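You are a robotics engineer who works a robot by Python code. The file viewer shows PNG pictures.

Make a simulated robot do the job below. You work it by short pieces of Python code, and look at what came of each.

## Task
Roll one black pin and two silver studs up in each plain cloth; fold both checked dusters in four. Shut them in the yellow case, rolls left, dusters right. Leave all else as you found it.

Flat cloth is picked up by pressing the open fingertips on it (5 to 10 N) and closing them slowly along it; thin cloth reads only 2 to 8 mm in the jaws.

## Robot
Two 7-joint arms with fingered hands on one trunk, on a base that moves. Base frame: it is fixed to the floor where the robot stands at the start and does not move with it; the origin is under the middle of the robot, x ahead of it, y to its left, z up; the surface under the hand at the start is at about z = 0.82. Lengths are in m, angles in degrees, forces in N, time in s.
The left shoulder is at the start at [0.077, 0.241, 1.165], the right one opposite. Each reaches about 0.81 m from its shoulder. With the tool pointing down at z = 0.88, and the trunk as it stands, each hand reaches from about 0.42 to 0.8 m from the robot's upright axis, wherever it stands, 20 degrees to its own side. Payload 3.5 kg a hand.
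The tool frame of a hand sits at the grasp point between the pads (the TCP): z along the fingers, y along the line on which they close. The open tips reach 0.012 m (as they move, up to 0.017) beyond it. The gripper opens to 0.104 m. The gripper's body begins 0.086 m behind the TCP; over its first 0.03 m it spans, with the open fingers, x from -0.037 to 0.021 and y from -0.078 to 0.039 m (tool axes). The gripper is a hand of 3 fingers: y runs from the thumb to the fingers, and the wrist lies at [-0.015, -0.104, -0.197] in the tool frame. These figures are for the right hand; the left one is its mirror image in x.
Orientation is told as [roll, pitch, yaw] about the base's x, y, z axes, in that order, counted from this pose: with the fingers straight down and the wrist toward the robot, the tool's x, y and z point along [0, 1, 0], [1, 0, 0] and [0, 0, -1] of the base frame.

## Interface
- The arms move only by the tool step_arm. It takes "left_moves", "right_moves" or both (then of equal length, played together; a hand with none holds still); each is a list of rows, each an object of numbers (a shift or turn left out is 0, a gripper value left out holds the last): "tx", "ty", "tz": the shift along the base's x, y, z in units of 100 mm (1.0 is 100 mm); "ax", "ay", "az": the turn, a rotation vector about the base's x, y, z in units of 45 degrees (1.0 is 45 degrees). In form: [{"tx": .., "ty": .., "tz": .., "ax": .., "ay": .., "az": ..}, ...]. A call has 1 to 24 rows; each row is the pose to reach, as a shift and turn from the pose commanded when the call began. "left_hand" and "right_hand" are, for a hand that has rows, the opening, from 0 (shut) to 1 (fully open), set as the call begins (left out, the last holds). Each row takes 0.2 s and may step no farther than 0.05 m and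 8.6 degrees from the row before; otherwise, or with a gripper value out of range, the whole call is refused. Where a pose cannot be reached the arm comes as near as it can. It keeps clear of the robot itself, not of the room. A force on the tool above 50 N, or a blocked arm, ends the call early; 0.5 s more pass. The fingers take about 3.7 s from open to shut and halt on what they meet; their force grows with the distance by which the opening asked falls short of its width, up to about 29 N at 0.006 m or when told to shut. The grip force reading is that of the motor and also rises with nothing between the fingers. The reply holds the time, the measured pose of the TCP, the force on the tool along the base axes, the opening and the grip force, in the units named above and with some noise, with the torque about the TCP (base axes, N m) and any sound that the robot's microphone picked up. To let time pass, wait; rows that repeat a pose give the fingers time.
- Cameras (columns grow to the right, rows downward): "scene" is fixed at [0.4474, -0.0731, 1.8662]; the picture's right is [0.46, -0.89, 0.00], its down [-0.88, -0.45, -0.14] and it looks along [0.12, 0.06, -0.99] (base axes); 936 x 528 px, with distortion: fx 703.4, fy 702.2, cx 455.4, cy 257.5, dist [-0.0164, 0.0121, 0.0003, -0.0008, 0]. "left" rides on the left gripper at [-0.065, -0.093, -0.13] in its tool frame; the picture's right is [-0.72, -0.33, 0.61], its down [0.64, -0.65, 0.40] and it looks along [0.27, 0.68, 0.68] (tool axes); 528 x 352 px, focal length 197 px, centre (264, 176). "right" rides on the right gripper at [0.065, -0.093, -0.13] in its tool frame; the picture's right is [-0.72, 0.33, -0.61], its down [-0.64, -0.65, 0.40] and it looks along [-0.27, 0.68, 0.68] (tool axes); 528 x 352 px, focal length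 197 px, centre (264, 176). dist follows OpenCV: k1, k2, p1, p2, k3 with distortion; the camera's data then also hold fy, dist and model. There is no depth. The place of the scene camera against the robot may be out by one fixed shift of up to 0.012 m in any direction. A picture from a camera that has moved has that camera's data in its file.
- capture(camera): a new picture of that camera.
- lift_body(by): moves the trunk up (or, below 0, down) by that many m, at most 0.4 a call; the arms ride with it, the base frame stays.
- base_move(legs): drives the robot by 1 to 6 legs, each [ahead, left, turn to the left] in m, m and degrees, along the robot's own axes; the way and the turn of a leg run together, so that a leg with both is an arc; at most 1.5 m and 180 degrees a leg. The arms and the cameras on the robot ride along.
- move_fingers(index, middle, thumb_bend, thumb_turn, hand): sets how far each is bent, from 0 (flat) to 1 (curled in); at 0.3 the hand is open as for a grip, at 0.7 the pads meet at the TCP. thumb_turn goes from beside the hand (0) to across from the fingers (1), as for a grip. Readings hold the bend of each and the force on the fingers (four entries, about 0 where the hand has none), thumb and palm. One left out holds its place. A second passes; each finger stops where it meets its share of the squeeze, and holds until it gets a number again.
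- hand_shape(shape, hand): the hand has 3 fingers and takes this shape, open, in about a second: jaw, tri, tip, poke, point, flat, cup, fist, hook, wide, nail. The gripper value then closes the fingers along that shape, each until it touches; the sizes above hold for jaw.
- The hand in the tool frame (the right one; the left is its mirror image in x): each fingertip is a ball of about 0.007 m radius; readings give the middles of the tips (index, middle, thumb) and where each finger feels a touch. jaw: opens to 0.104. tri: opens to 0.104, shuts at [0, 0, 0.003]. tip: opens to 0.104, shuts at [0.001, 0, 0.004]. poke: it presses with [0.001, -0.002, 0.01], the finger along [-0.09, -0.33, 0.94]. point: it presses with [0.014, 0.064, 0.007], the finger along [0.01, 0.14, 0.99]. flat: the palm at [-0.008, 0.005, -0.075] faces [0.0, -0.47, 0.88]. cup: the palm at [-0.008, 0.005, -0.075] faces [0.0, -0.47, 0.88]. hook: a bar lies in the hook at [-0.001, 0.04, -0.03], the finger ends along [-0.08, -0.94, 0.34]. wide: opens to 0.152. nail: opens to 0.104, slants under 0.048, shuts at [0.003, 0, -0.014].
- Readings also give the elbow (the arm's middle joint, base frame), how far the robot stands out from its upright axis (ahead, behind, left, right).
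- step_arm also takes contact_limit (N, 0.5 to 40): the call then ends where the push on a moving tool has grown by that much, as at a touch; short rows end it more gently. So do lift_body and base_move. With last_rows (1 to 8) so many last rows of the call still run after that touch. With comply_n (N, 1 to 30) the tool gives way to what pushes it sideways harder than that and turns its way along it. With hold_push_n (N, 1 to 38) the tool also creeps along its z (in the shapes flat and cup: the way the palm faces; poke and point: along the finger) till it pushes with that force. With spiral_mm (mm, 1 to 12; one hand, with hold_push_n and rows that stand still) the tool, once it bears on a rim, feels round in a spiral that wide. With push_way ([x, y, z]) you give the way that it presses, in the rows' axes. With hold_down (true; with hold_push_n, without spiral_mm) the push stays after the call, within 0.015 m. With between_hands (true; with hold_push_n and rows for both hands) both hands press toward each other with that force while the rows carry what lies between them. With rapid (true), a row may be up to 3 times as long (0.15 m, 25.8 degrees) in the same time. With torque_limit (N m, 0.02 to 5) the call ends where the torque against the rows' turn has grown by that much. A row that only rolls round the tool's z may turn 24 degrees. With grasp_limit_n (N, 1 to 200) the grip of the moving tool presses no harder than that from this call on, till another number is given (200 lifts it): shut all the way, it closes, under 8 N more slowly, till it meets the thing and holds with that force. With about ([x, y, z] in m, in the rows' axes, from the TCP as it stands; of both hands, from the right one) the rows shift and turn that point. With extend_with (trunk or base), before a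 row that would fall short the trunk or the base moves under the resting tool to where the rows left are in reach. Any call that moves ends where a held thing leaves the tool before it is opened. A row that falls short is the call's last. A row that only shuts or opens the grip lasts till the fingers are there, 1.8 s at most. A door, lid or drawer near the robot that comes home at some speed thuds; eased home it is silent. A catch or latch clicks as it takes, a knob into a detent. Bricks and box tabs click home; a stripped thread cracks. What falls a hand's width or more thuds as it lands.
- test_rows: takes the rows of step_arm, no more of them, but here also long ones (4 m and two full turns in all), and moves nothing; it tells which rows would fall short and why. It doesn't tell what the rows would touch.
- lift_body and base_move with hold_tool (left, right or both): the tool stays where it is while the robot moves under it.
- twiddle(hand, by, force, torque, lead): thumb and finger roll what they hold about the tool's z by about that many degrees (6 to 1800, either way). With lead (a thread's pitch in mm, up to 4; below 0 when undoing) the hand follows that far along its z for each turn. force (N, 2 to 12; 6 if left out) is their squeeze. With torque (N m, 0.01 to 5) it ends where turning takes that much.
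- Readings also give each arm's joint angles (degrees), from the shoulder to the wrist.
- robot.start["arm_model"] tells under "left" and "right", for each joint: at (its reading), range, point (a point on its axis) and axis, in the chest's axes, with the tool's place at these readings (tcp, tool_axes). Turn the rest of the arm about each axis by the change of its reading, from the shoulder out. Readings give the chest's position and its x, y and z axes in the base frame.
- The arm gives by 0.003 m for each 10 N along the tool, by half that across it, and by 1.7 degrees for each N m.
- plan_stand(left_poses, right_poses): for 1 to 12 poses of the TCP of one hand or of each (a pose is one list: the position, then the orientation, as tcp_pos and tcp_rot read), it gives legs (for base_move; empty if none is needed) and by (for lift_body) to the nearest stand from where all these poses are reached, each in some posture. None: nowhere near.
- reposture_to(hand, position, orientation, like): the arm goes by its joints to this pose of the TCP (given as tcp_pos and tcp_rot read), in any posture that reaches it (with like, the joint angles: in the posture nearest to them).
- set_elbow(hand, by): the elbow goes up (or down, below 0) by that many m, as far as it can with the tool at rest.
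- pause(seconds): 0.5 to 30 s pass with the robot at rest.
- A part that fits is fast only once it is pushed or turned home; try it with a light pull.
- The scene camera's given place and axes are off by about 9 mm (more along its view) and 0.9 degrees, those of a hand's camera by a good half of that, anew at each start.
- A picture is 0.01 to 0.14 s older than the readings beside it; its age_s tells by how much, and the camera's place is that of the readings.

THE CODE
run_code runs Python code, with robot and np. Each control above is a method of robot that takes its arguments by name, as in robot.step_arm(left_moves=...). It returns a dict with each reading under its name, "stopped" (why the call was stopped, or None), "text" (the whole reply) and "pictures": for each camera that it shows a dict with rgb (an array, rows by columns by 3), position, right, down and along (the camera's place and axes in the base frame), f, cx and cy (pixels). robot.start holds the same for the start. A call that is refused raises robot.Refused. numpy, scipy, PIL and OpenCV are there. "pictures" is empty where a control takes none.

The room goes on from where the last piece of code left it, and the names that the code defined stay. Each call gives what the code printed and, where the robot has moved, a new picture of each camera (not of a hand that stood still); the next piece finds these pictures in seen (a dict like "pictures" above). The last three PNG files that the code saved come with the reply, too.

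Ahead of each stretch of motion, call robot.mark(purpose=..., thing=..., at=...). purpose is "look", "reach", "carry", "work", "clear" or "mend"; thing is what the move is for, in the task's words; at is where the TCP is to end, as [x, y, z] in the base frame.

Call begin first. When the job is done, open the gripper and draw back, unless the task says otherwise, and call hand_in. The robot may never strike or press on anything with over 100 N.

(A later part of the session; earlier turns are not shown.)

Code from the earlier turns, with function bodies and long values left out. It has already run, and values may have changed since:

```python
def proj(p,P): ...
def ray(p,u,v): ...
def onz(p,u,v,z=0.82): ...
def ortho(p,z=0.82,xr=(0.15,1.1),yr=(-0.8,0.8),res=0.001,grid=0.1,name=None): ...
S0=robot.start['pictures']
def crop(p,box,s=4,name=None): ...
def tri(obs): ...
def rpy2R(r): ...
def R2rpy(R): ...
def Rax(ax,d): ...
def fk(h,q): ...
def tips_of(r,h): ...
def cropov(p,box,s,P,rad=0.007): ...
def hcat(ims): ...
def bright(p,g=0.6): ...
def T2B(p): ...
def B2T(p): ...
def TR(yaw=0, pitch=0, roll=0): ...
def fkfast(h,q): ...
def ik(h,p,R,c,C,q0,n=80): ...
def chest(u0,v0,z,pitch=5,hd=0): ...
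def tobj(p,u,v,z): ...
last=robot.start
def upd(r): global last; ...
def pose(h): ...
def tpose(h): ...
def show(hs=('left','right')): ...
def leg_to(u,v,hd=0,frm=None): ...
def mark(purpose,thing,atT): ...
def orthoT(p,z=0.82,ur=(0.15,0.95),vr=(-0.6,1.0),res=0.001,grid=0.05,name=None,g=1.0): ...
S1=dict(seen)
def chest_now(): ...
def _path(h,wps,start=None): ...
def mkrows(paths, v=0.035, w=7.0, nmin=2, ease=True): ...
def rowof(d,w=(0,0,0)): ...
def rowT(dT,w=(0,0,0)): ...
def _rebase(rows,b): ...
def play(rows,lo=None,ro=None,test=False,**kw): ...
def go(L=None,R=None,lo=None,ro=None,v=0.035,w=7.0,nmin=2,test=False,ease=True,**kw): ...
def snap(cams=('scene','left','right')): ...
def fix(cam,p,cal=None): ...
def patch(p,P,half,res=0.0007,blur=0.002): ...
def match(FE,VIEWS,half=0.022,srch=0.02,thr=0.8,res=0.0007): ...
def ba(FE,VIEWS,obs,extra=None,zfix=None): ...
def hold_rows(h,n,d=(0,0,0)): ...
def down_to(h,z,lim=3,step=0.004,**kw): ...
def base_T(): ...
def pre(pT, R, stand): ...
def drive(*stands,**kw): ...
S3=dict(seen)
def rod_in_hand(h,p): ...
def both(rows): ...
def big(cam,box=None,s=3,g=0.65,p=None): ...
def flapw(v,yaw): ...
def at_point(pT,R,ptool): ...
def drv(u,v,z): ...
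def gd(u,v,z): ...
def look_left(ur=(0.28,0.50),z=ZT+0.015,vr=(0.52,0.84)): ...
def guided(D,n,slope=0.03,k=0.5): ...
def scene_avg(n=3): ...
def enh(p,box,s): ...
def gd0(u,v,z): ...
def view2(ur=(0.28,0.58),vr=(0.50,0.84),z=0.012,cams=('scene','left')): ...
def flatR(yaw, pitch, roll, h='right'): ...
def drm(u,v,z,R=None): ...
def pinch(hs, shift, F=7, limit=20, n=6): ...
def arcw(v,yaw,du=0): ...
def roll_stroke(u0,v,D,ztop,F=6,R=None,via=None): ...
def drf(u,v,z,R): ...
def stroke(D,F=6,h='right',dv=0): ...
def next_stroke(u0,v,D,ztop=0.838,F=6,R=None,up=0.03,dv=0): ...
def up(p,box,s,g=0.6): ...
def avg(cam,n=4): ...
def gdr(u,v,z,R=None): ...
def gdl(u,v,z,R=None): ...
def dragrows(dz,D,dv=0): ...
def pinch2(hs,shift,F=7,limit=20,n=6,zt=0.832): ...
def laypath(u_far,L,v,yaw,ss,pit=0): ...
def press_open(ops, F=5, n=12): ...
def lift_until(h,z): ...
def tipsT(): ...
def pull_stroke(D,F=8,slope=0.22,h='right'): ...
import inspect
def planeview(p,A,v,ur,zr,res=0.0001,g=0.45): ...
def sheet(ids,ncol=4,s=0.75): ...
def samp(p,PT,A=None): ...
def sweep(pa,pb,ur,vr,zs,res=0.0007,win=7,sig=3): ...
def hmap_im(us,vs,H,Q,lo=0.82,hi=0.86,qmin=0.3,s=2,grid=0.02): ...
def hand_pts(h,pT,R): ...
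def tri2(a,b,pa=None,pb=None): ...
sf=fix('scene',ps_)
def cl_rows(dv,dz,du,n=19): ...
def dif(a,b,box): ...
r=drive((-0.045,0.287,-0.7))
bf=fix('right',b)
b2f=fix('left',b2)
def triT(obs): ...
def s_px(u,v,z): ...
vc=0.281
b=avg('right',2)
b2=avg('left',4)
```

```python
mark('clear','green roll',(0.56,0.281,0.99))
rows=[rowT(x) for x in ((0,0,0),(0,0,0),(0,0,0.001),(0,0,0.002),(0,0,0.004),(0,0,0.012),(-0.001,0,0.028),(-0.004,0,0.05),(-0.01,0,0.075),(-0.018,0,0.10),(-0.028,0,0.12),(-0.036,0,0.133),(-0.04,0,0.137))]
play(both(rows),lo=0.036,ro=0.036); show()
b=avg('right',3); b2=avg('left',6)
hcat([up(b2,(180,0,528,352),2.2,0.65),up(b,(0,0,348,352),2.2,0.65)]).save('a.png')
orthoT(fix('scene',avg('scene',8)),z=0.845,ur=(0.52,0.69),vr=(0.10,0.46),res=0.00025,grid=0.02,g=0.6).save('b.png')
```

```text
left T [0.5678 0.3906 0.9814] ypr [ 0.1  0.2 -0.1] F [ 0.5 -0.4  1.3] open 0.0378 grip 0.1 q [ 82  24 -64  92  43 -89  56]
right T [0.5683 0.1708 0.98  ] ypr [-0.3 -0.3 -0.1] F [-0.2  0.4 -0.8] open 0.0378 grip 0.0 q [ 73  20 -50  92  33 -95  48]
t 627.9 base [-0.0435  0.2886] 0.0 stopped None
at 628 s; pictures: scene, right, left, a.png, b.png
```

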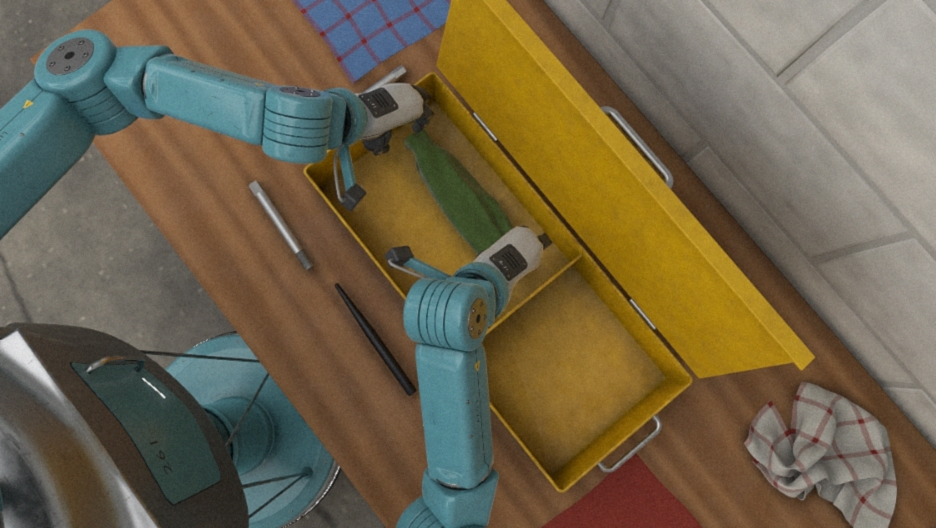

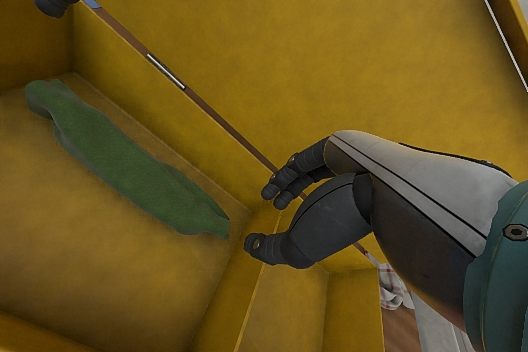

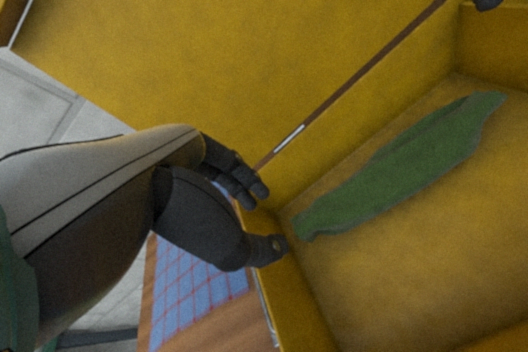

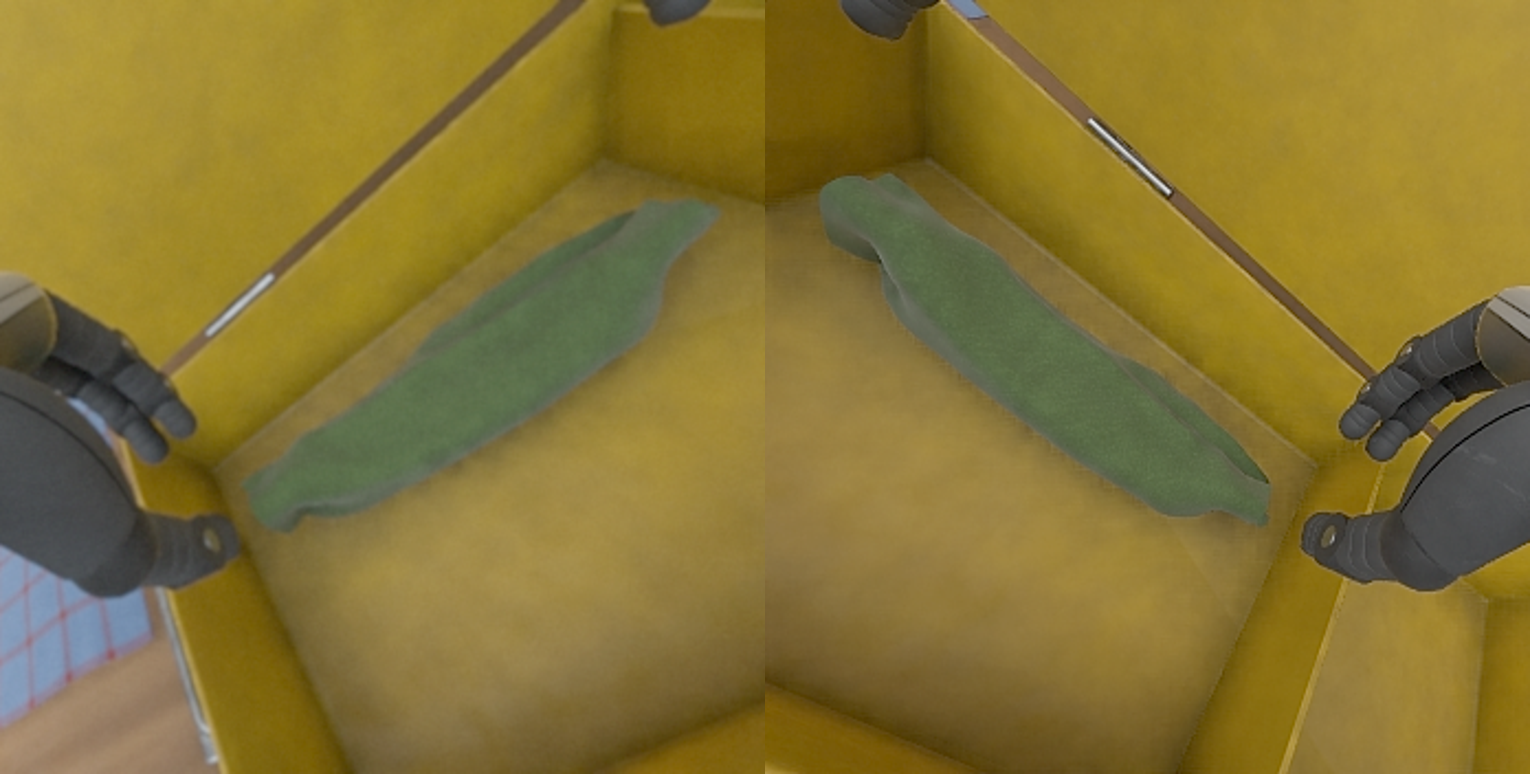

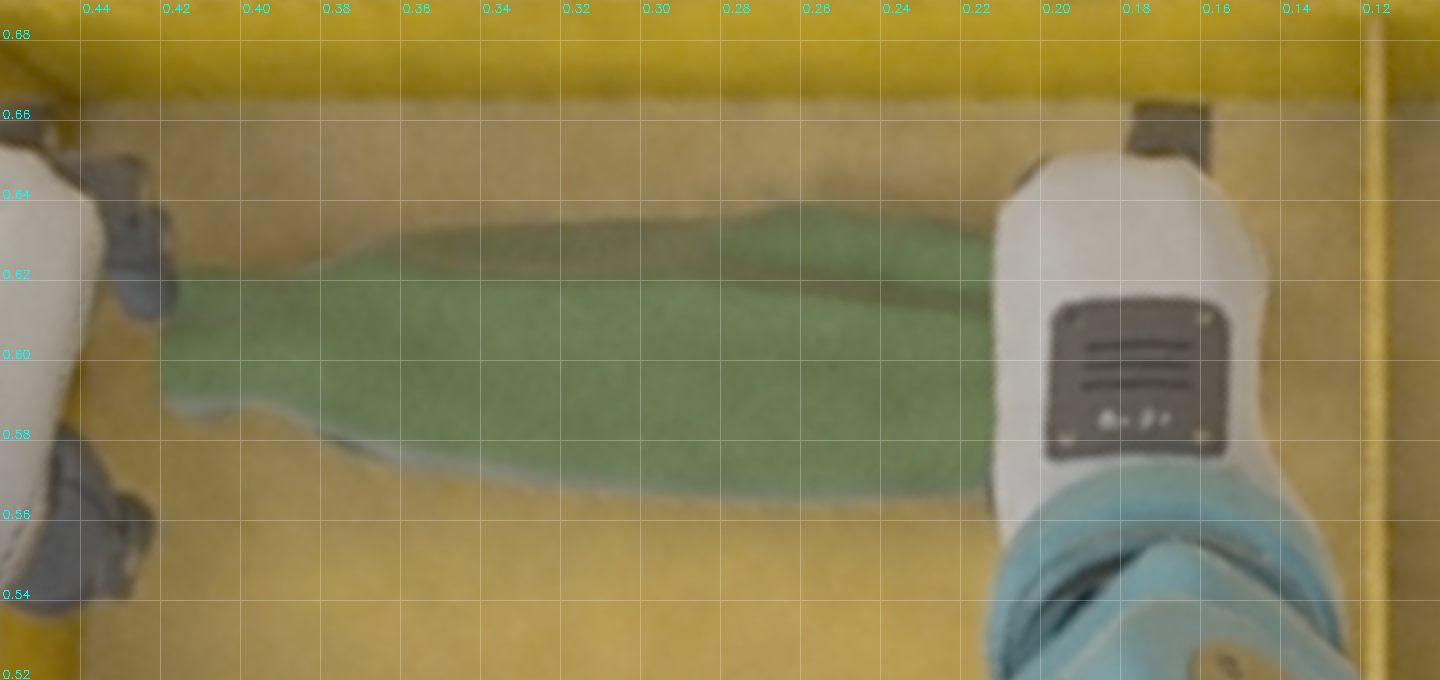

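```python
for S in (S0,S1,S3): print(type(S), list(S.keys())[:5])
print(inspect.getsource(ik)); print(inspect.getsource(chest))
ims=[]
for nm,S in (('S0',S0),('S1',S1),('S3',S3)):
    for cam in ('right',):
        if cam in S:
            p=fix(cam,S[cam]); print(nm,B2T(p['position']))
            ims.append(orthoT(p,z=0.8215,ur=(0.18,0.66),vr=(-0.58,-0.08),res=0.001,grid=0.05,g=0.7))
hcat(ims).save('a.png')
```

```text
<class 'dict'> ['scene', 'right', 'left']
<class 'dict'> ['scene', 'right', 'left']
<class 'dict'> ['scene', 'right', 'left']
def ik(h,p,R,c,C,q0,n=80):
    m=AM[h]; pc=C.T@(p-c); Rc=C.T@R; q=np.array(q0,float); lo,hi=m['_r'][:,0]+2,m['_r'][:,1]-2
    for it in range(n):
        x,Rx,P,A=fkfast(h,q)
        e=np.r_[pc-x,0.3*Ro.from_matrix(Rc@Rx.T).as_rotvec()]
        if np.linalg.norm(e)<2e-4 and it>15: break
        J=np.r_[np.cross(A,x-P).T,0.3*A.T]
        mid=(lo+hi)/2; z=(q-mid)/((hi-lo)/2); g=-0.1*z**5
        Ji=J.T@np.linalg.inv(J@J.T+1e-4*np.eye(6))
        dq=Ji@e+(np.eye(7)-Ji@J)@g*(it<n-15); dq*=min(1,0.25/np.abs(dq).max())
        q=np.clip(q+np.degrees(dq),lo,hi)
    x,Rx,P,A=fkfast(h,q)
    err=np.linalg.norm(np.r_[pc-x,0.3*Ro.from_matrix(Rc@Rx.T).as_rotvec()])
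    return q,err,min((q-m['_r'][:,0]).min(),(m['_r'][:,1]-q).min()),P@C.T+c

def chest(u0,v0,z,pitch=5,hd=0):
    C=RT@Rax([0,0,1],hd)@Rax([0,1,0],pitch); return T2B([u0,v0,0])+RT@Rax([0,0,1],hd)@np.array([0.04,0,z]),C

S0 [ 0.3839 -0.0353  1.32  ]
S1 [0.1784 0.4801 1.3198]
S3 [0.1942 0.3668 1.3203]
at 628 s; pictures: a.png
```

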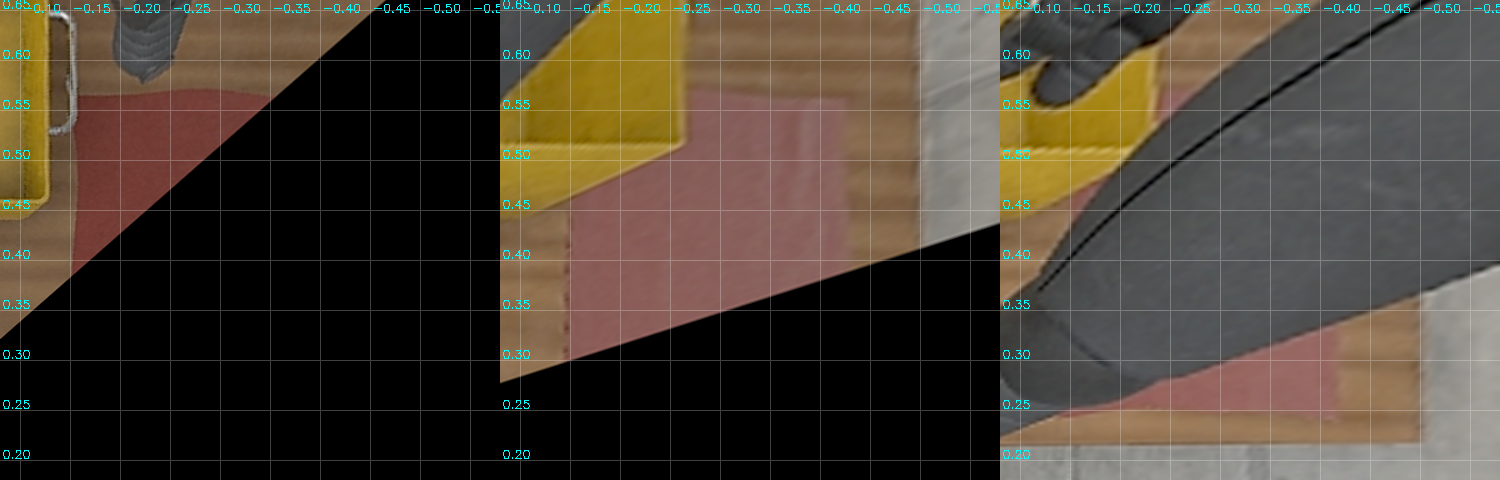

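```python
show()
def elbT(h): return B2T(last[h+'_elbow']).round(3)
print(elbT('left'),elbT('right'))
for st,yl,yr in (((-0.06,0.07,-40),-42,-15),((-0.08,0.05,-35),-35,-10),((-0.10,0.02,-30),-30,-10)):
    for z in (0.96,0.832):
        pl_=pre((0.282,-0.185,z),TR(yl,0),st); pr_=pre((0.278,-0.385,z),TR(yr,0),st)
        print(st,z,pl_[0].round(3),pr_[0].round(3))
        t=robot.test_rows(**{h+'_moves':[r[-1]] for h,r in mkrows({'left':_path('left',[pl_]),'right':_path('right',[pr_])}).items()})['text']; print('   ',t[:200].split('\n')[0])
    c_,C_=chest(st[0],st[1],1.168,9,st[2])
    for h,p,R in (('left',(0.282,-0.185,0.832),TR(yl,0)),('right',(0.278,-0.385,0.832),TR(yr,0))):
        q,err,mg,P=ik(h,T2B(p),R,c_,C_,last[h+'_joint angles']); print('  ',h,q.round(0),round(err,4),round(mg),'elbow',B2T(P[3]).round(3),'wrist',B2T(P[5]).round(3))
```

```text
left T [0.5678 0.3906 0.9814] ypr [ 0.1  0.2 -0.1] F [ 0.5 -0.4  1.3] open 0.0378 grip 0.1 q [ 82  24 -64  92  43 -89  56]
right T [0.5683 0.1708 0.98  ] ypr [-0.3 -0.3 -0.1] F [-0.2  0.4 -0.8] open 0.0378 grip 0.0 q [ 73  20 -50  92  33 -95  48]
t 627.9 base [-0.0435  0.2886] 0.0 stopped None
[0.313 0.626 1.097] [ 0.303 -0.038  1.055]
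(-0.06, 0.07, -40) 0.96 [0.382 0.313 0.96 ] [0.508 0.157 0.96 ]
    every row is in reach
(-0.06, 0.07, -40) 0.832 [0.382 0.313 0.832] [0.508 0.157 0.832]
    every row is in reach
   left [ 65.  21. -83. 116.  22. -96.  84.] 0.0 19 elbow [0.379 0.121 1.004] wrist [ 0.214 -0.104  1.029]
   right [ 56.  33. -55.  97.  40. -67.  26.] 0.0 47 elbow [-0.104 -0.395  0.995] wrist [ 0.173 -0.372  1.029]
(-0.08, 0.05, -35) 0.96 [0.388 0.304 0.96 ] [0.499 0.138 0.96 ]
    every row is in reach
(-0.08, 0.05, -35) 0.832 [0.388 0.304 0.832] [0.499 0.138 0.832]
    every row is in reach
   left [ 66.  18. -84. 114.  22. -97.  86.] 0.0 18 elbow [0.349 0.126 1.005] wrist [ 0.205 -0.113  1.029]
   right [ 54.  36. -54. 100.  41. -66.  26.] 0.0 44 elbow [-0.102 -0.424  0.996] wrist [ 0.173 -0.382  1.029]
(-0.1, 0.02, -30) 0.96 [0.39  0.302 0.96 ] [0.486 0.127 0.96 ]
    every row is in reach
(-0.1, 0.02, -30) 0.832 [0.39  0.302 0.832] [0.486 0.127 0.832]
    every row is in reach
   left [ 66.  18. -83. 113.  22. -97.  86.] 0.0 18 elbow [0.321 0.131 1.006] wrist [ 0.199 -0.12   1.029]
   right [ 52.  39. -53. 104.  37. -69.  33.] 0.0 40 elbow [-0.095 -0.457  0.994] wrist [ 0.173 -0.382  1.029]
at 628 s; pictures: scene
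```

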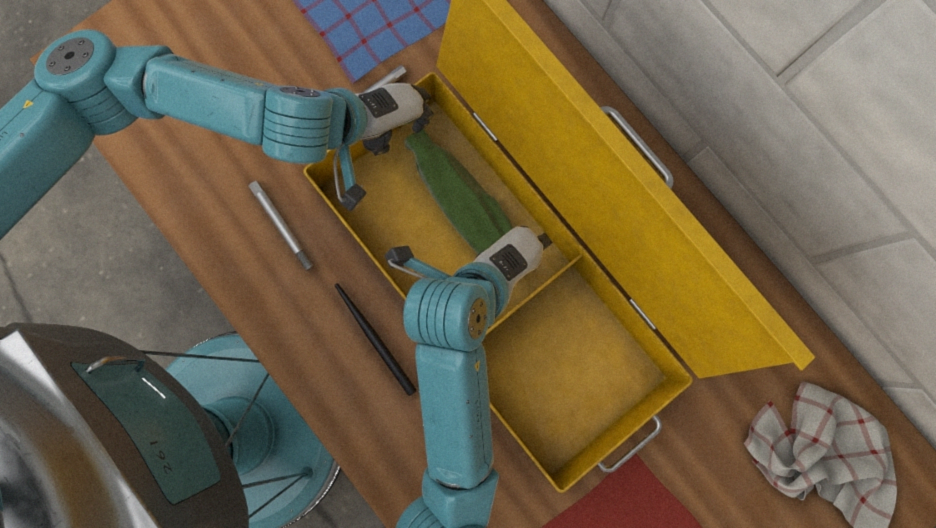

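```python
for st,yl,yr in (((-0.08,0.06,-37),-15,0),((-0.09,0.07,-35),-10,0),((-0.10,0.05,-33),0,0)):
    for z in (0.96,0.832):
        pl_=pre((0.278,-0.175,z),TR(yl,0),st); pr_=pre((0.278,-0.392,z),TR(yr,0),st)
        t=robot.test_rows(**{h+'_moves':[r[-1]] for h,r in mkrows({'left':_path('left',[pl_]),'right':_path('right',[pr_])}).items()})['text']; print(st,z,pl_[0].round(3),pr_[0].round(3),t[:250].split('\n')[0])
    c_,C_=chest(st[0],st[1],1.168,9,st[2])
    for h,p,R in (('left',(0.278,-0.175,0.832),TR(yl,0)),('right',(0.278,-0.392,0.832),TR(yr,0))):
        q,err,mg,P=ik(h,T2B(p),R,c_,C_,last[h+'_joint angles']); print('  ',h,q.round(0),round(err,4),round(mg),'elbow',B2T(P[3]).round(3),'wrist',B2T(P[5]).round(3))
```

```text
(-0.08, 0.06, -37) 0.96 [0.384 0.316 0.96 ] [0.514 0.143 0.96 ] every row is in reach
(-0.08, 0.06, -37) 0.832 [0.384 0.316 0.832] [0.514 0.143 0.832] every row is in reach
   left [  66.   13.  -85.  110.   23. -111.  106.] 0.0 4 elbow [0.34  0.096 1.005] wrist [ 0.181 -0.133  1.029]
   right [ 57.  35. -54.  92.  52. -62.   7.] 0.0 52 elbow [-0.105 -0.414  1.004] wrist [ 0.174 -0.407  1.029]
(-0.09, 0.07, -35) 0.96 [0.399 0.299 0.96 ] [0.523 0.121 0.96 ] every row is in reach
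(-0.09, 0.07, -35) 0.832 [0.399 0.299 0.832] [0.523 0.121 0.832] every row is in reach
   left [  67.    9.  -84.  103.   24. -111.  106.] 0.0 4 elbow [0.319 0.099 1.008] wrist [ 0.178 -0.142  1.029]
   right [ 57.  36. -53.  90.  53. -61.   6.] 0.0 54 elbow [-0.105 -0.409  1.007] wrist [ 0.174 -0.407  1.029]
(-0.1, 0.05, -33) 0.96 [0.396 0.306 0.96 ] [0.514 0.124 0.96 ] every row is in reach
(-0.1, 0.05, -33) 0.832 [0.396 0.306 0.832] [0.514 0.124 0.832] every row is in reach
   left [  72.    8.  -89.  101.   31. -113.  118.] 0.0 2 elbow [0.314 0.082 1.028] wrist [ 0.174 -0.16   1.029]
   right [ 56.  37. -53.  93.  51. -62.  11.] 0.0 51 elbow [-0.104 -0.429  1.004] wrist [ 0.174 -0.407  1.029]
at 628 s; pictures: scene
```

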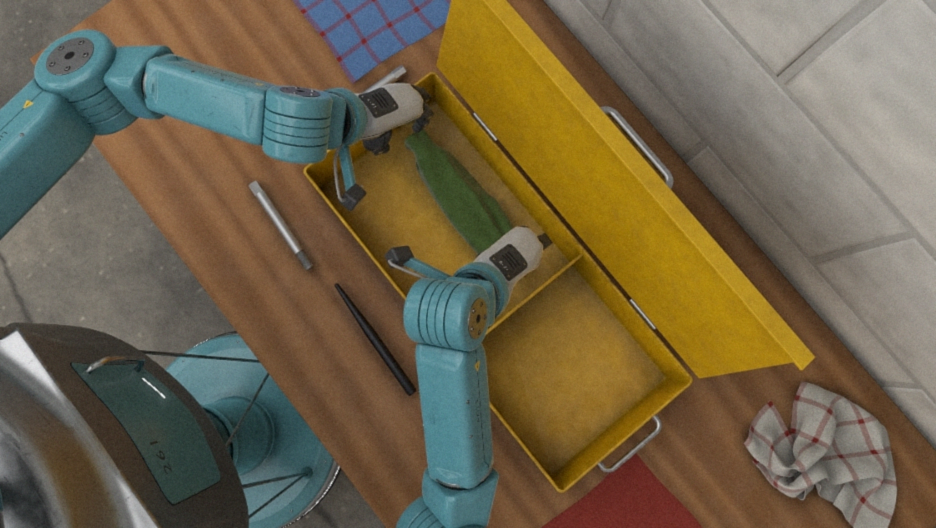

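```python
st=(-0.125,0.03,-29); yl,yr=-10,0
c_,C_=chest(st[0],st[1],1.168,9,st[2])
for h,p,R in (('left',(0.278,-0.175,0.832),TR(yl,0)),('right',(0.278,-0.392,0.832),TR(yr,0))):
    q,err,mg,P=ik(h,T2B(p),R,c_,C_,last[h+'_joint angles']); print('  ',h,q.round(0),round(err,4),round(mg),'elbow',B2T(P[3]).round(3))
pl_=pre((0.278,-0.175,0.965),TR(yl,0),st); pr_=pre((0.278,-0.392,0.965),TR(yr,0),st)
mark('reach','red cloth, near edge',(0.278,-0.283,0.84))
go(L=[pl_],R=[pr_],lo=0.036,ro=0.036); show()
def after(pT,stand):
    u,v,hd=base_T(); return np.array([stand[0],stand[1],0])+Rax([0,0,1],stand[2]-hd)@(np.array(pT)-np.array([u,v,0]))
eR=after(elbT('right'),st); print('elbows after drive',after(elbT('left'),st).round(3),eR.round(3), last['stands out'])
if eR[1]>-0.462:
    drive(st); show(); print(elbT('left'),elbT('right'))
    b=avg('right',3); b2=avg('left',6)
    hcat([orthoT(fix('left',b2),z=0.8215,ur=(0.18,0.62),vr=(-0.56,-0.08),res=0.0006,grid=0.02,g=0.7),orthoT(fix('right',b),z=0.8215,ur=(0.18,0.62),vr=(-0.56,-0.08),res=0.0006,grid=0.02,g=0.7)]).save('a.png')
```

```text
left [  67.   12.  -83.  104.   23. -106.  100.] 0.0 9 elbow [0.286 0.115 1.01 ]
   right [ 55.  38. -52.  95.  48. -63.  15.] 0.0 49 elbow [-0.102 -0.45   1.003]
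left T [0.4082 0.3042 0.9649] ypr [18.9 -0.5  0.4] F [ 0.2 -0.1  1.7] open 0.0378 grip 0.1 q [  90   12  -83  115   49 -115  111]
right T [0.5133 0.1147 0.9646] ypr [28.9  0.1  0. ] F [ 0.4  0.3 -0.4] open 0.0378 grip 0.0 q [ 64  38 -43 106  55 -84  19]
t 629.7 base [-0.0435  0.2886] 0.0 stopped None
elbows after drive [0.337 0.083 1.125] [-0.069 -0.475  1.04 ] [0.62, 0.24, 0.33, 0.49]
at 630 s; pictures: scene, right, left
```

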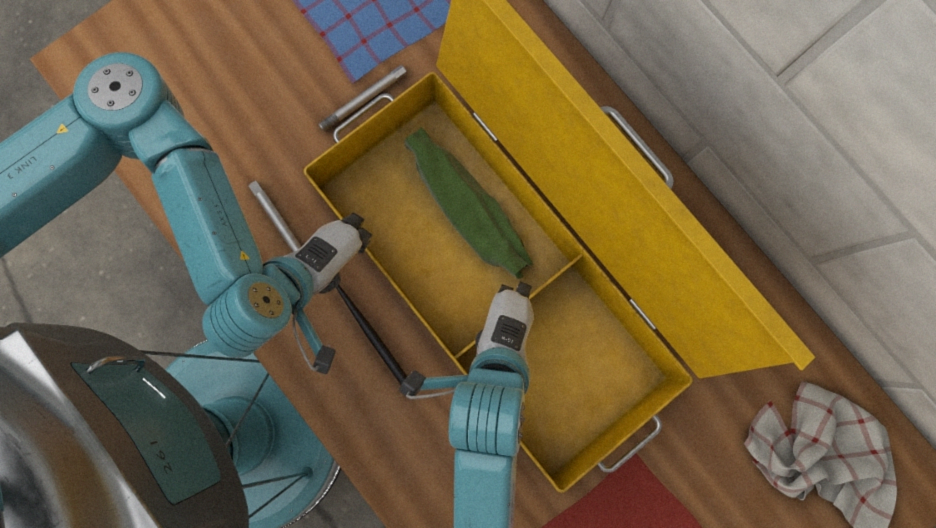

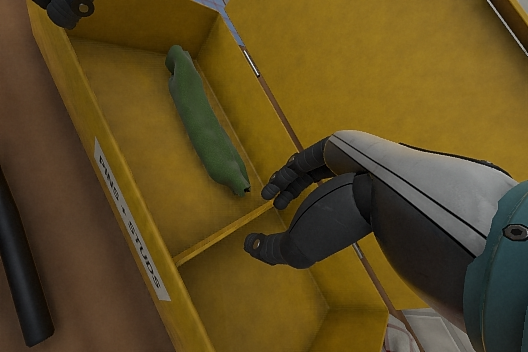

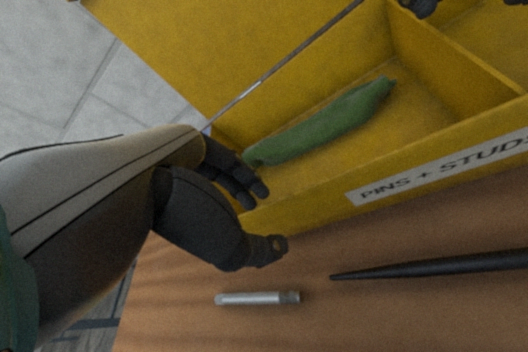

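```python
st=(-0.10,0.075,-34)
print(after(elbT('right'),st))
drive(st); show(); print(elbT('left'),elbT('right'))
b=avg('right',3); b2=avg('left',6)
hcat([orthoT(fix('left',b2),z=0.8215,ur=(0.18,0.62),vr=(-0.56,-0.08),res=0.0006,grid=0.02,g=0.7),orthoT(fix('right',b),z=0.8215,ur=(0.18,0.62),vr=(-0.56,-0.08),res=0.0006,grid=0.02,g=0.7)]).save('a.png')
```

```text
[-0.0885 -0.4328  1.04  ]
left T [ 0.2857 -0.1642  0.9654] ypr [-14.8  -0.3   0.2] F [ 0.1 -0.5  2.1] open 0.0378 grip 0.0 q [  90   12  -83  115   49 -115  110]
right T [ 0.2677 -0.3797  0.9649] ypr [-4.5  0.1 -0. ] F [-0.2  0.  -0.4] open 0.0378 grip 0.0 q [ 64  38 -43 106  55 -84  19]
t 632.0 base [-0.0966  0.0725] -34.0 stopped None
[0.366 0.09  1.125] [-0.084 -0.433  1.04 ]
at 632 s; pictures: scene, right, left, a.png
```

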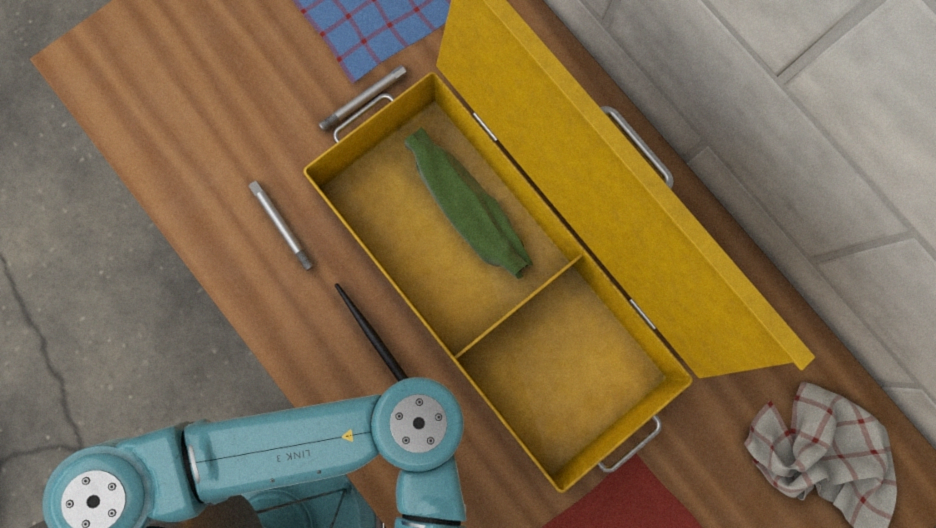

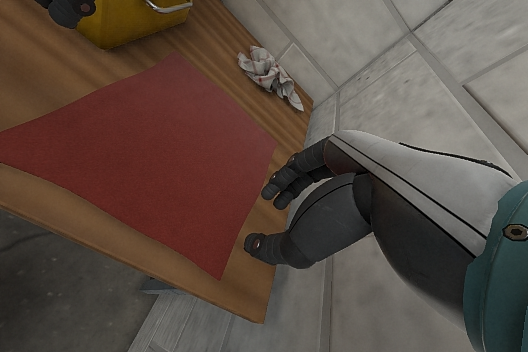

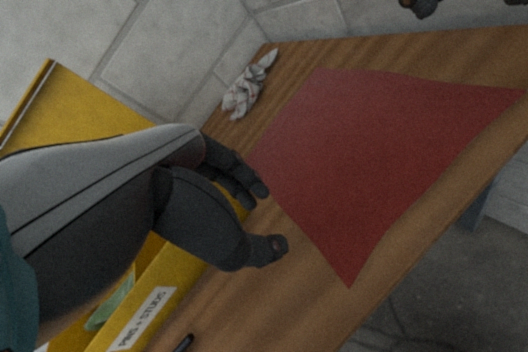

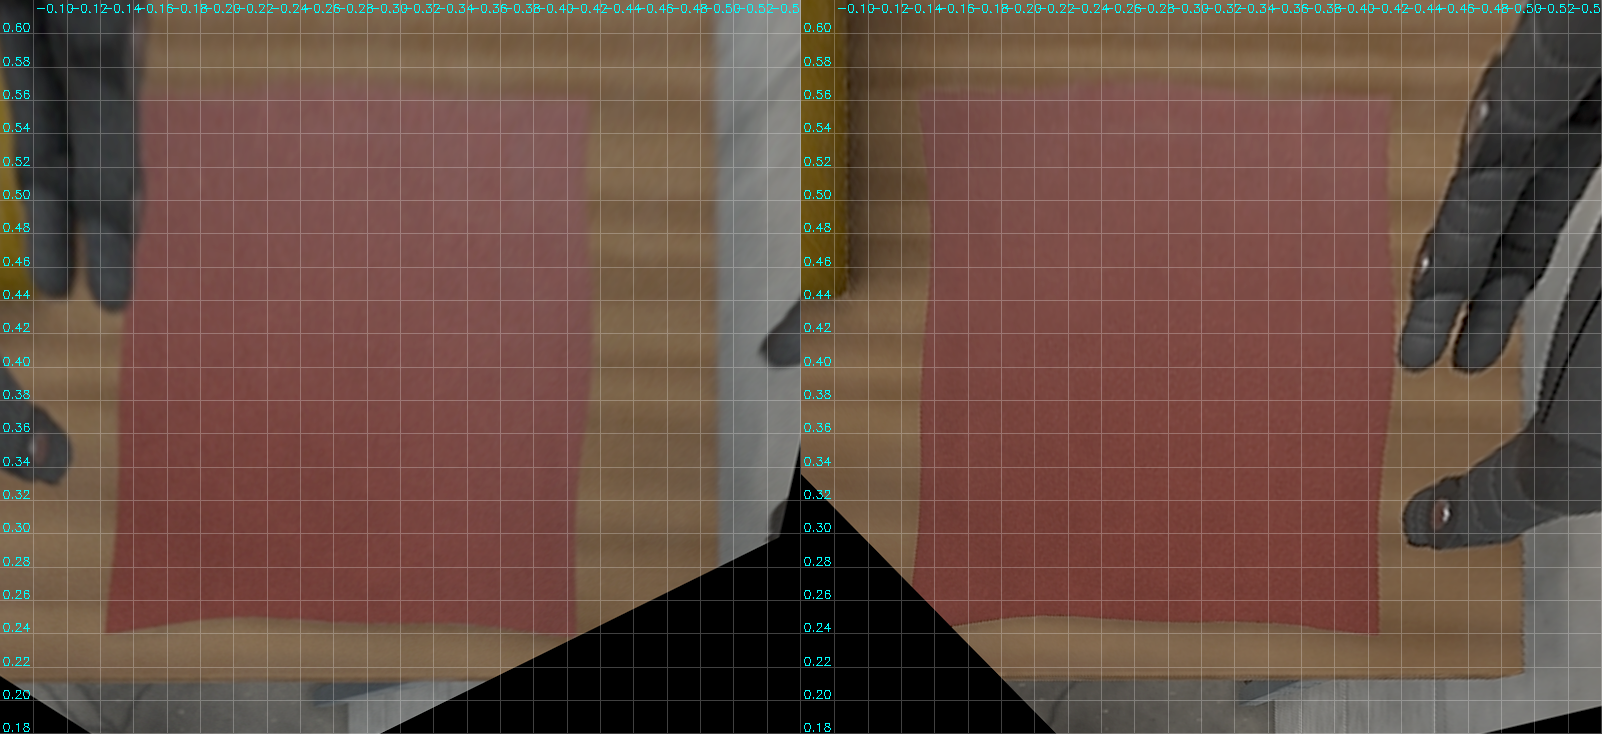

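```python
Lw=[((0.279,-0.171,0.885),TR(-12,0)),((0.278,-0.172,0.840),TR(-12,0))]; Rw=[((0.274,-0.397,0.885),TR(-2,0)),((0.276,-0.399,0.840),TR(-2,0))]
go(L=Lw,R=Rw,test=True)
go(L=Lw,R=Rw,lo=0.036,ro=0.036,v=0.025); show(); print(elbT('left'),elbT('right'))
pinch2(('left','right'),{'left':(0,0,0),'right':(0,0,0)},F=7.5,limit=20,n=6)
print(last['left_bend'],last['right_bend'])
mark('carry','red cloth',(0.275,0.68,0.84))
go(L=[((0.28,-0.172,0.875),TR(-12,0))],R=[((0.278,-0.399,0.875),TR(-2,0))],v=0.012,nmin=4); show()
b=avg('right',2); b2=avg('left',4)
hcat([up(b2,(180,0,528,352),2.2,0.65),up(b,(0,0,348,352),2.2,0.65)]).save('a.png')
```

```text
6 rows: every row is in reach
left fingertips at the last pose, as now bent (base frame): [[0.203, -0.288, 0.836], [0.212, -0.275, 0.836], [0.165, -0.254, 0.837]]
right fingertips at the last pose, as now bent (base frame): [[0.118, -0.482, 0.836], [0.111, -0.497, 0.837], [0.069, -0.465, 0.837]]
left T [ 0.2785 -0.1715  0.8405] ypr [-11.9  -0.1   0. ] F [-0.5 -1.1  1.4] open 0.0378 grip 0.0 q [  87    8 -103  107   43 -100  123]
right T [ 0.2761 -0.399   0.84  ] ypr [-2.3  0.2 -0.1] F [ 0.1  0.1 -0.3] open 0.0378 grip 0.1 q [ 52  37 -46  95  49 -66   8]
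t 634.4 base [-0.0967  0.0722] -34.0 stopped None
[0.353 0.076 1.096] [-0.105 -0.414  0.995]
left T [ 0.2777 -0.1713  0.8317] ypr [-11.9   0.   -0.1] F [-0.7 -0.7  3.5] open 0.0323 grip 4.3 q [  86    8 -104  106   42 -100  123]
right T [ 0.2774 -0.3988  0.8311] ypr [-1.8 -0.3 -0.1] F [0.9 0.4 6.9] open 0.0259 grip 1.4 q [ 52  36 -46  94  49 -64   7]
t 636.2 base [-0.0966  0.0721] -34.0 stopped None
left T [ 0.2776 -0.1719  0.8322] ypr [-12.   -0.3  -0.3] F [-1.  -2.5  7.3] open 0.0024 grip 19.7 q [  86    8 -104  106   42 -100  123]
right T [ 0.2769 -0.3972  0.8316] ypr [-1.7 -0.3  0.1] F [-0.3  2.6  7.8] open 0.0036 grip 20.3 q [ 52  37 -46  94  49 -64   8]
t 639.6 base [-0.0967  0.0722] -34.0 stopped None
[0.69, 0.72, 0.69, 1.0] [0.7, 0.71, 0.7, 1.0]
left T [ 0.2806 -0.172   0.8722] ypr [-11.9   0.3   0. ] F [ 0.1 -3.   1.6] open 0.0022 grip 19.4 q [  89   10  -99  109   46 -103  121]
right T [ 0.2767 -0.4003  0.8705] ypr [-2.3  0.1  0. ] F [ 0.4  2.7 -1. ] open 0.0033 grip 19.5 q [ 55  37 -45  97  51 -70   9]
t 641.3 base [-0.0967  0.0722] -34.0 stopped None
at 641 s; pictures: scene, right, left, a.png
```

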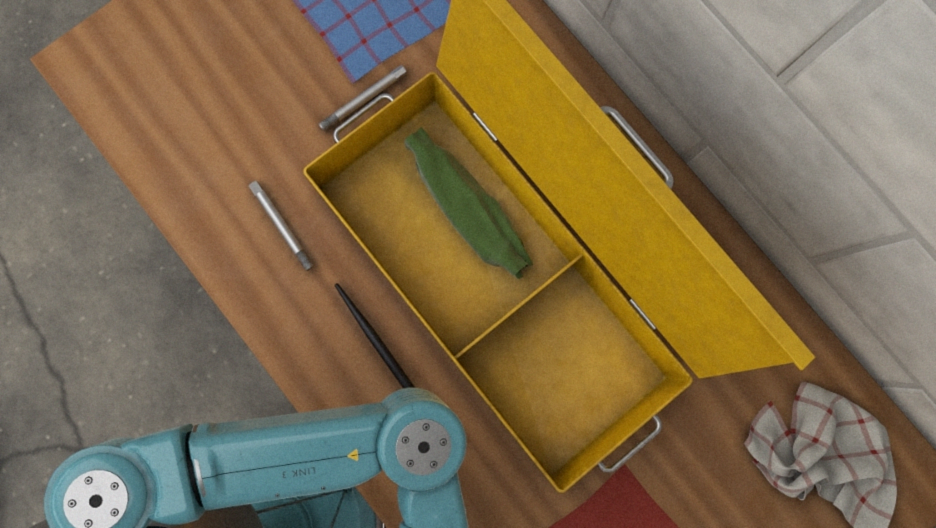

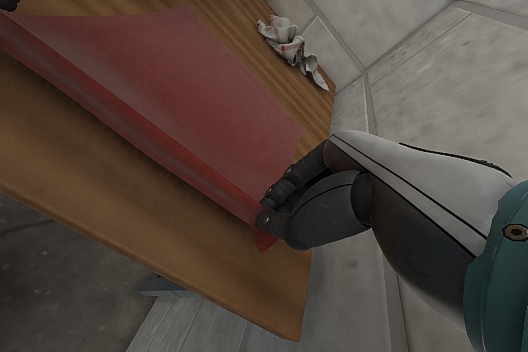

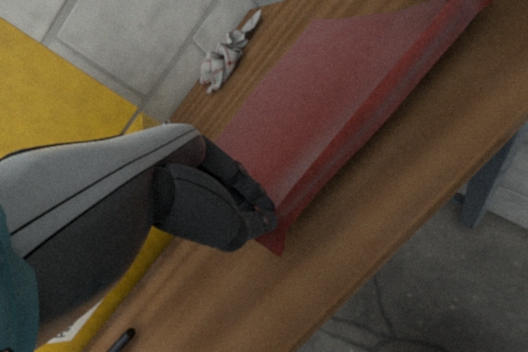

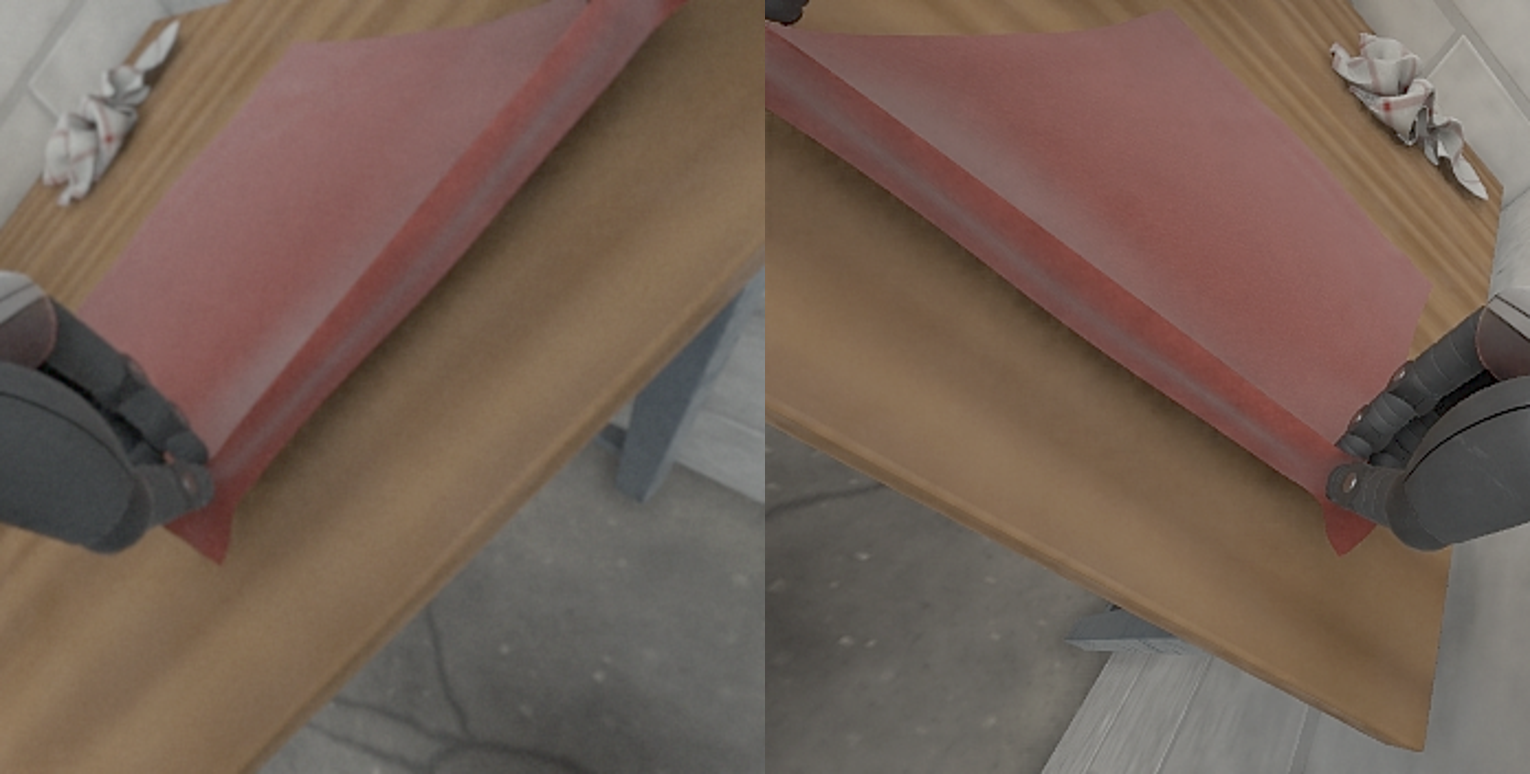

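```python
def rf(x,y,z):  # robot frame -> table frame
    u,v,hd=base_T(); return np.array([u,v,0])+Rax([0,0,1],hd)@np.array([x,y,z])
def pair(cx,cy,z,yawT,pit=0,half=0.112,yl=-10,yr=0):
    e=Rax([0,0,1],yawT)@np.array([0,half,0]); c=np.array([cx,cy,z])
    return (c+e,TR(yawT+yl,pit)),(c-e,TR(yawT+yr,pit))
cE=rf(0.47,0,0); hd=base_T()[2]
wp=[pair(0.285,-0.278,0.95,-8,-8),pair(0.29,-0.245,1.05,-22,-22),pair(cE[0],cE[1],1.14,hd,-35)]
Lw=[w[0] for w in wp]; Rw=[w[1] for w in wp]
t=go(L=Lw,R=Rw,test=True)
if 'every row' in t:
    go(L=Lw,R=Rw,v=0.028); show(); print(elbT('left'),elbT('right'))
```

```text
11 rows: left hand would fall short: row 10, 11 (row 10: joint 4 at its end (1 is at the shoulder); short by 0.006 m and 1.0 degrees; the last pose is in reach with the trunk moved by -0.05 m; with extend_with the robot looks for a place from which the rows are in reach)
left fingertips at the last pose, as now bent (base frame): [[0.286, -0.242, 1.142], [0.297, -0.23, 1.14], [0.284, -0.229, 1.136]]
right fingertips at the last pose, as now bent (base frame): [[0.105, -0.358, 1.141], [0.09, -0.362, 1.141], [0.096, -0.35, 1.137]]
at 641 s; pictures: scene
```

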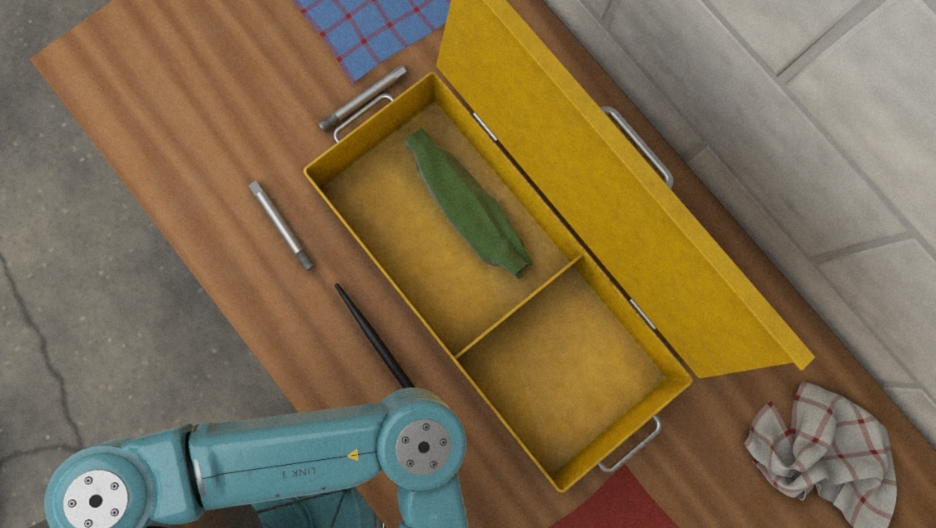

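```python
cE=rf(0.505,-0.01,0)
wp=[pair(0.29,-0.278,0.95,-8,-8),pair(0.305,-0.255,1.05,-22,-20),pair(cE[0],cE[1],1.14,hd,-30)]
Lw=[w[0] for w in wp]; Rw=[w[1] for w in wp]
t=go(L=Lw,R=Rw,test=True)
if 'every row' in t:
    go(L=Lw,R=Rw,v=0.028); show(); print(elbT('left'),elbT('right'))
```

```text
10 rows: every row is in reach
left fingertips at the last pose, as now bent (base frame): [[0.297, -0.278, 1.141], [0.308, -0.265, 1.14], [0.294, -0.264, 1.136]]
right fingertips at the last pose, as now bent (base frame): [[0.116, -0.393, 1.14], [0.1, -0.397, 1.141], [0.106, -0.385, 1.137]]
left T [ 0.379  -0.1247  1.1402] ypr [-44.  -30.1   0.3] F [-1.6 -1.   1.4] open 0.0023 grip 19.8 q [122  44 -93 135  44 -80  88]
right T [ 0.254  -0.3118  1.14  ] ypr [-33.9 -29.5  -0.2] F [ 0.8 -0.3 -0.9] open 0.0033 grip 19.8 q [  79   26  -46  134   22 -115   58]
t 644.3 base [-0.0968  0.0722] -34.0 stopped None
[0.386 0.263 1.259] [-0.01  -0.416  1.088]
at 645 s; pictures: scene, right, left
```

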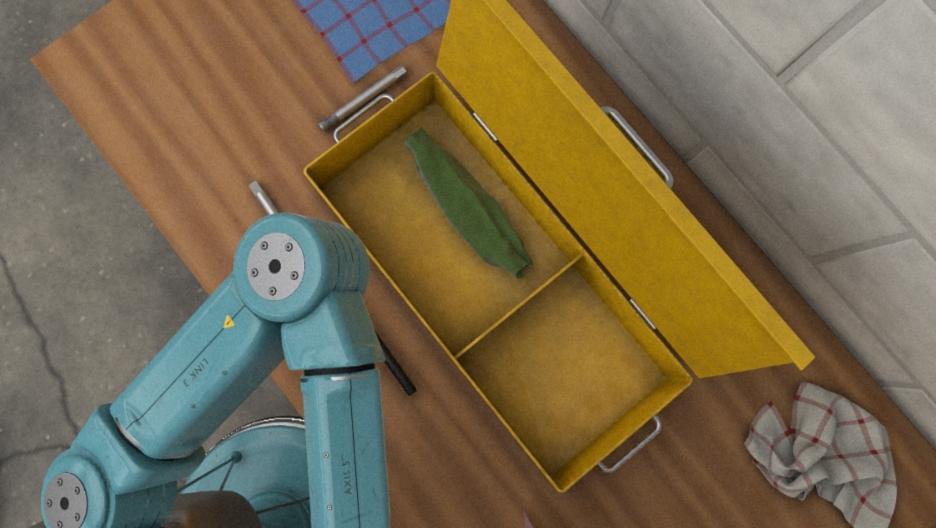

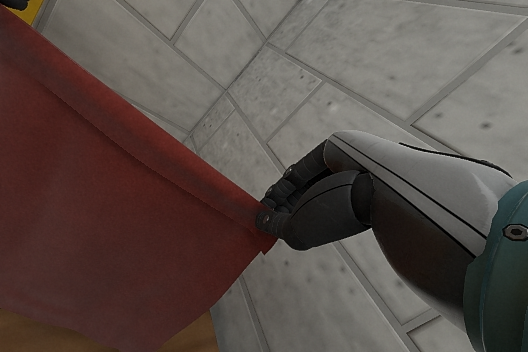

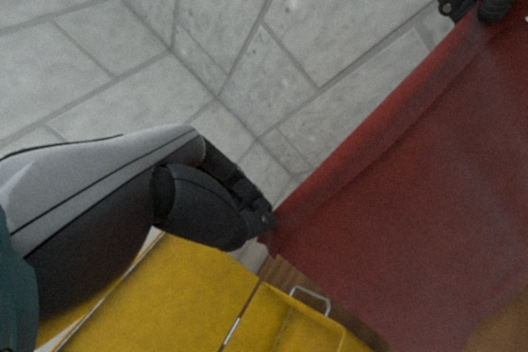

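```python
drive((-0.165,0.30,-8),(-0.15,0.695,0)); show()
b=avg('right',2); b2=avg('left',4)
bf=fix('right',b); b2f=fix('left',b2)
hcat([up(b2,(0,0,528,352),1.5,0.65),up(b,(0,0,528,352),1.5,0.65)]).save('a.png')
```

```text
left T [0.3526 0.8037 1.1399] ypr [ -9.7 -30.1   0.2] F [-0.9 -2.1  2.4] open 0.002 grip 19.6 q [122  44 -93 135  44 -80  88]
right T [0.3542 0.5792 1.1402] ypr [  0.3 -29.9  -0.2] F [ 0.7  0.6 -0.3] open 0.0033 grip 20.4 q [  78   26  -47  134   22 -115   58]
t 650.4 base [-0.1558  0.6974] 0.3 stopped None
at 652 s; pictures: scene, right, left, a.png
```

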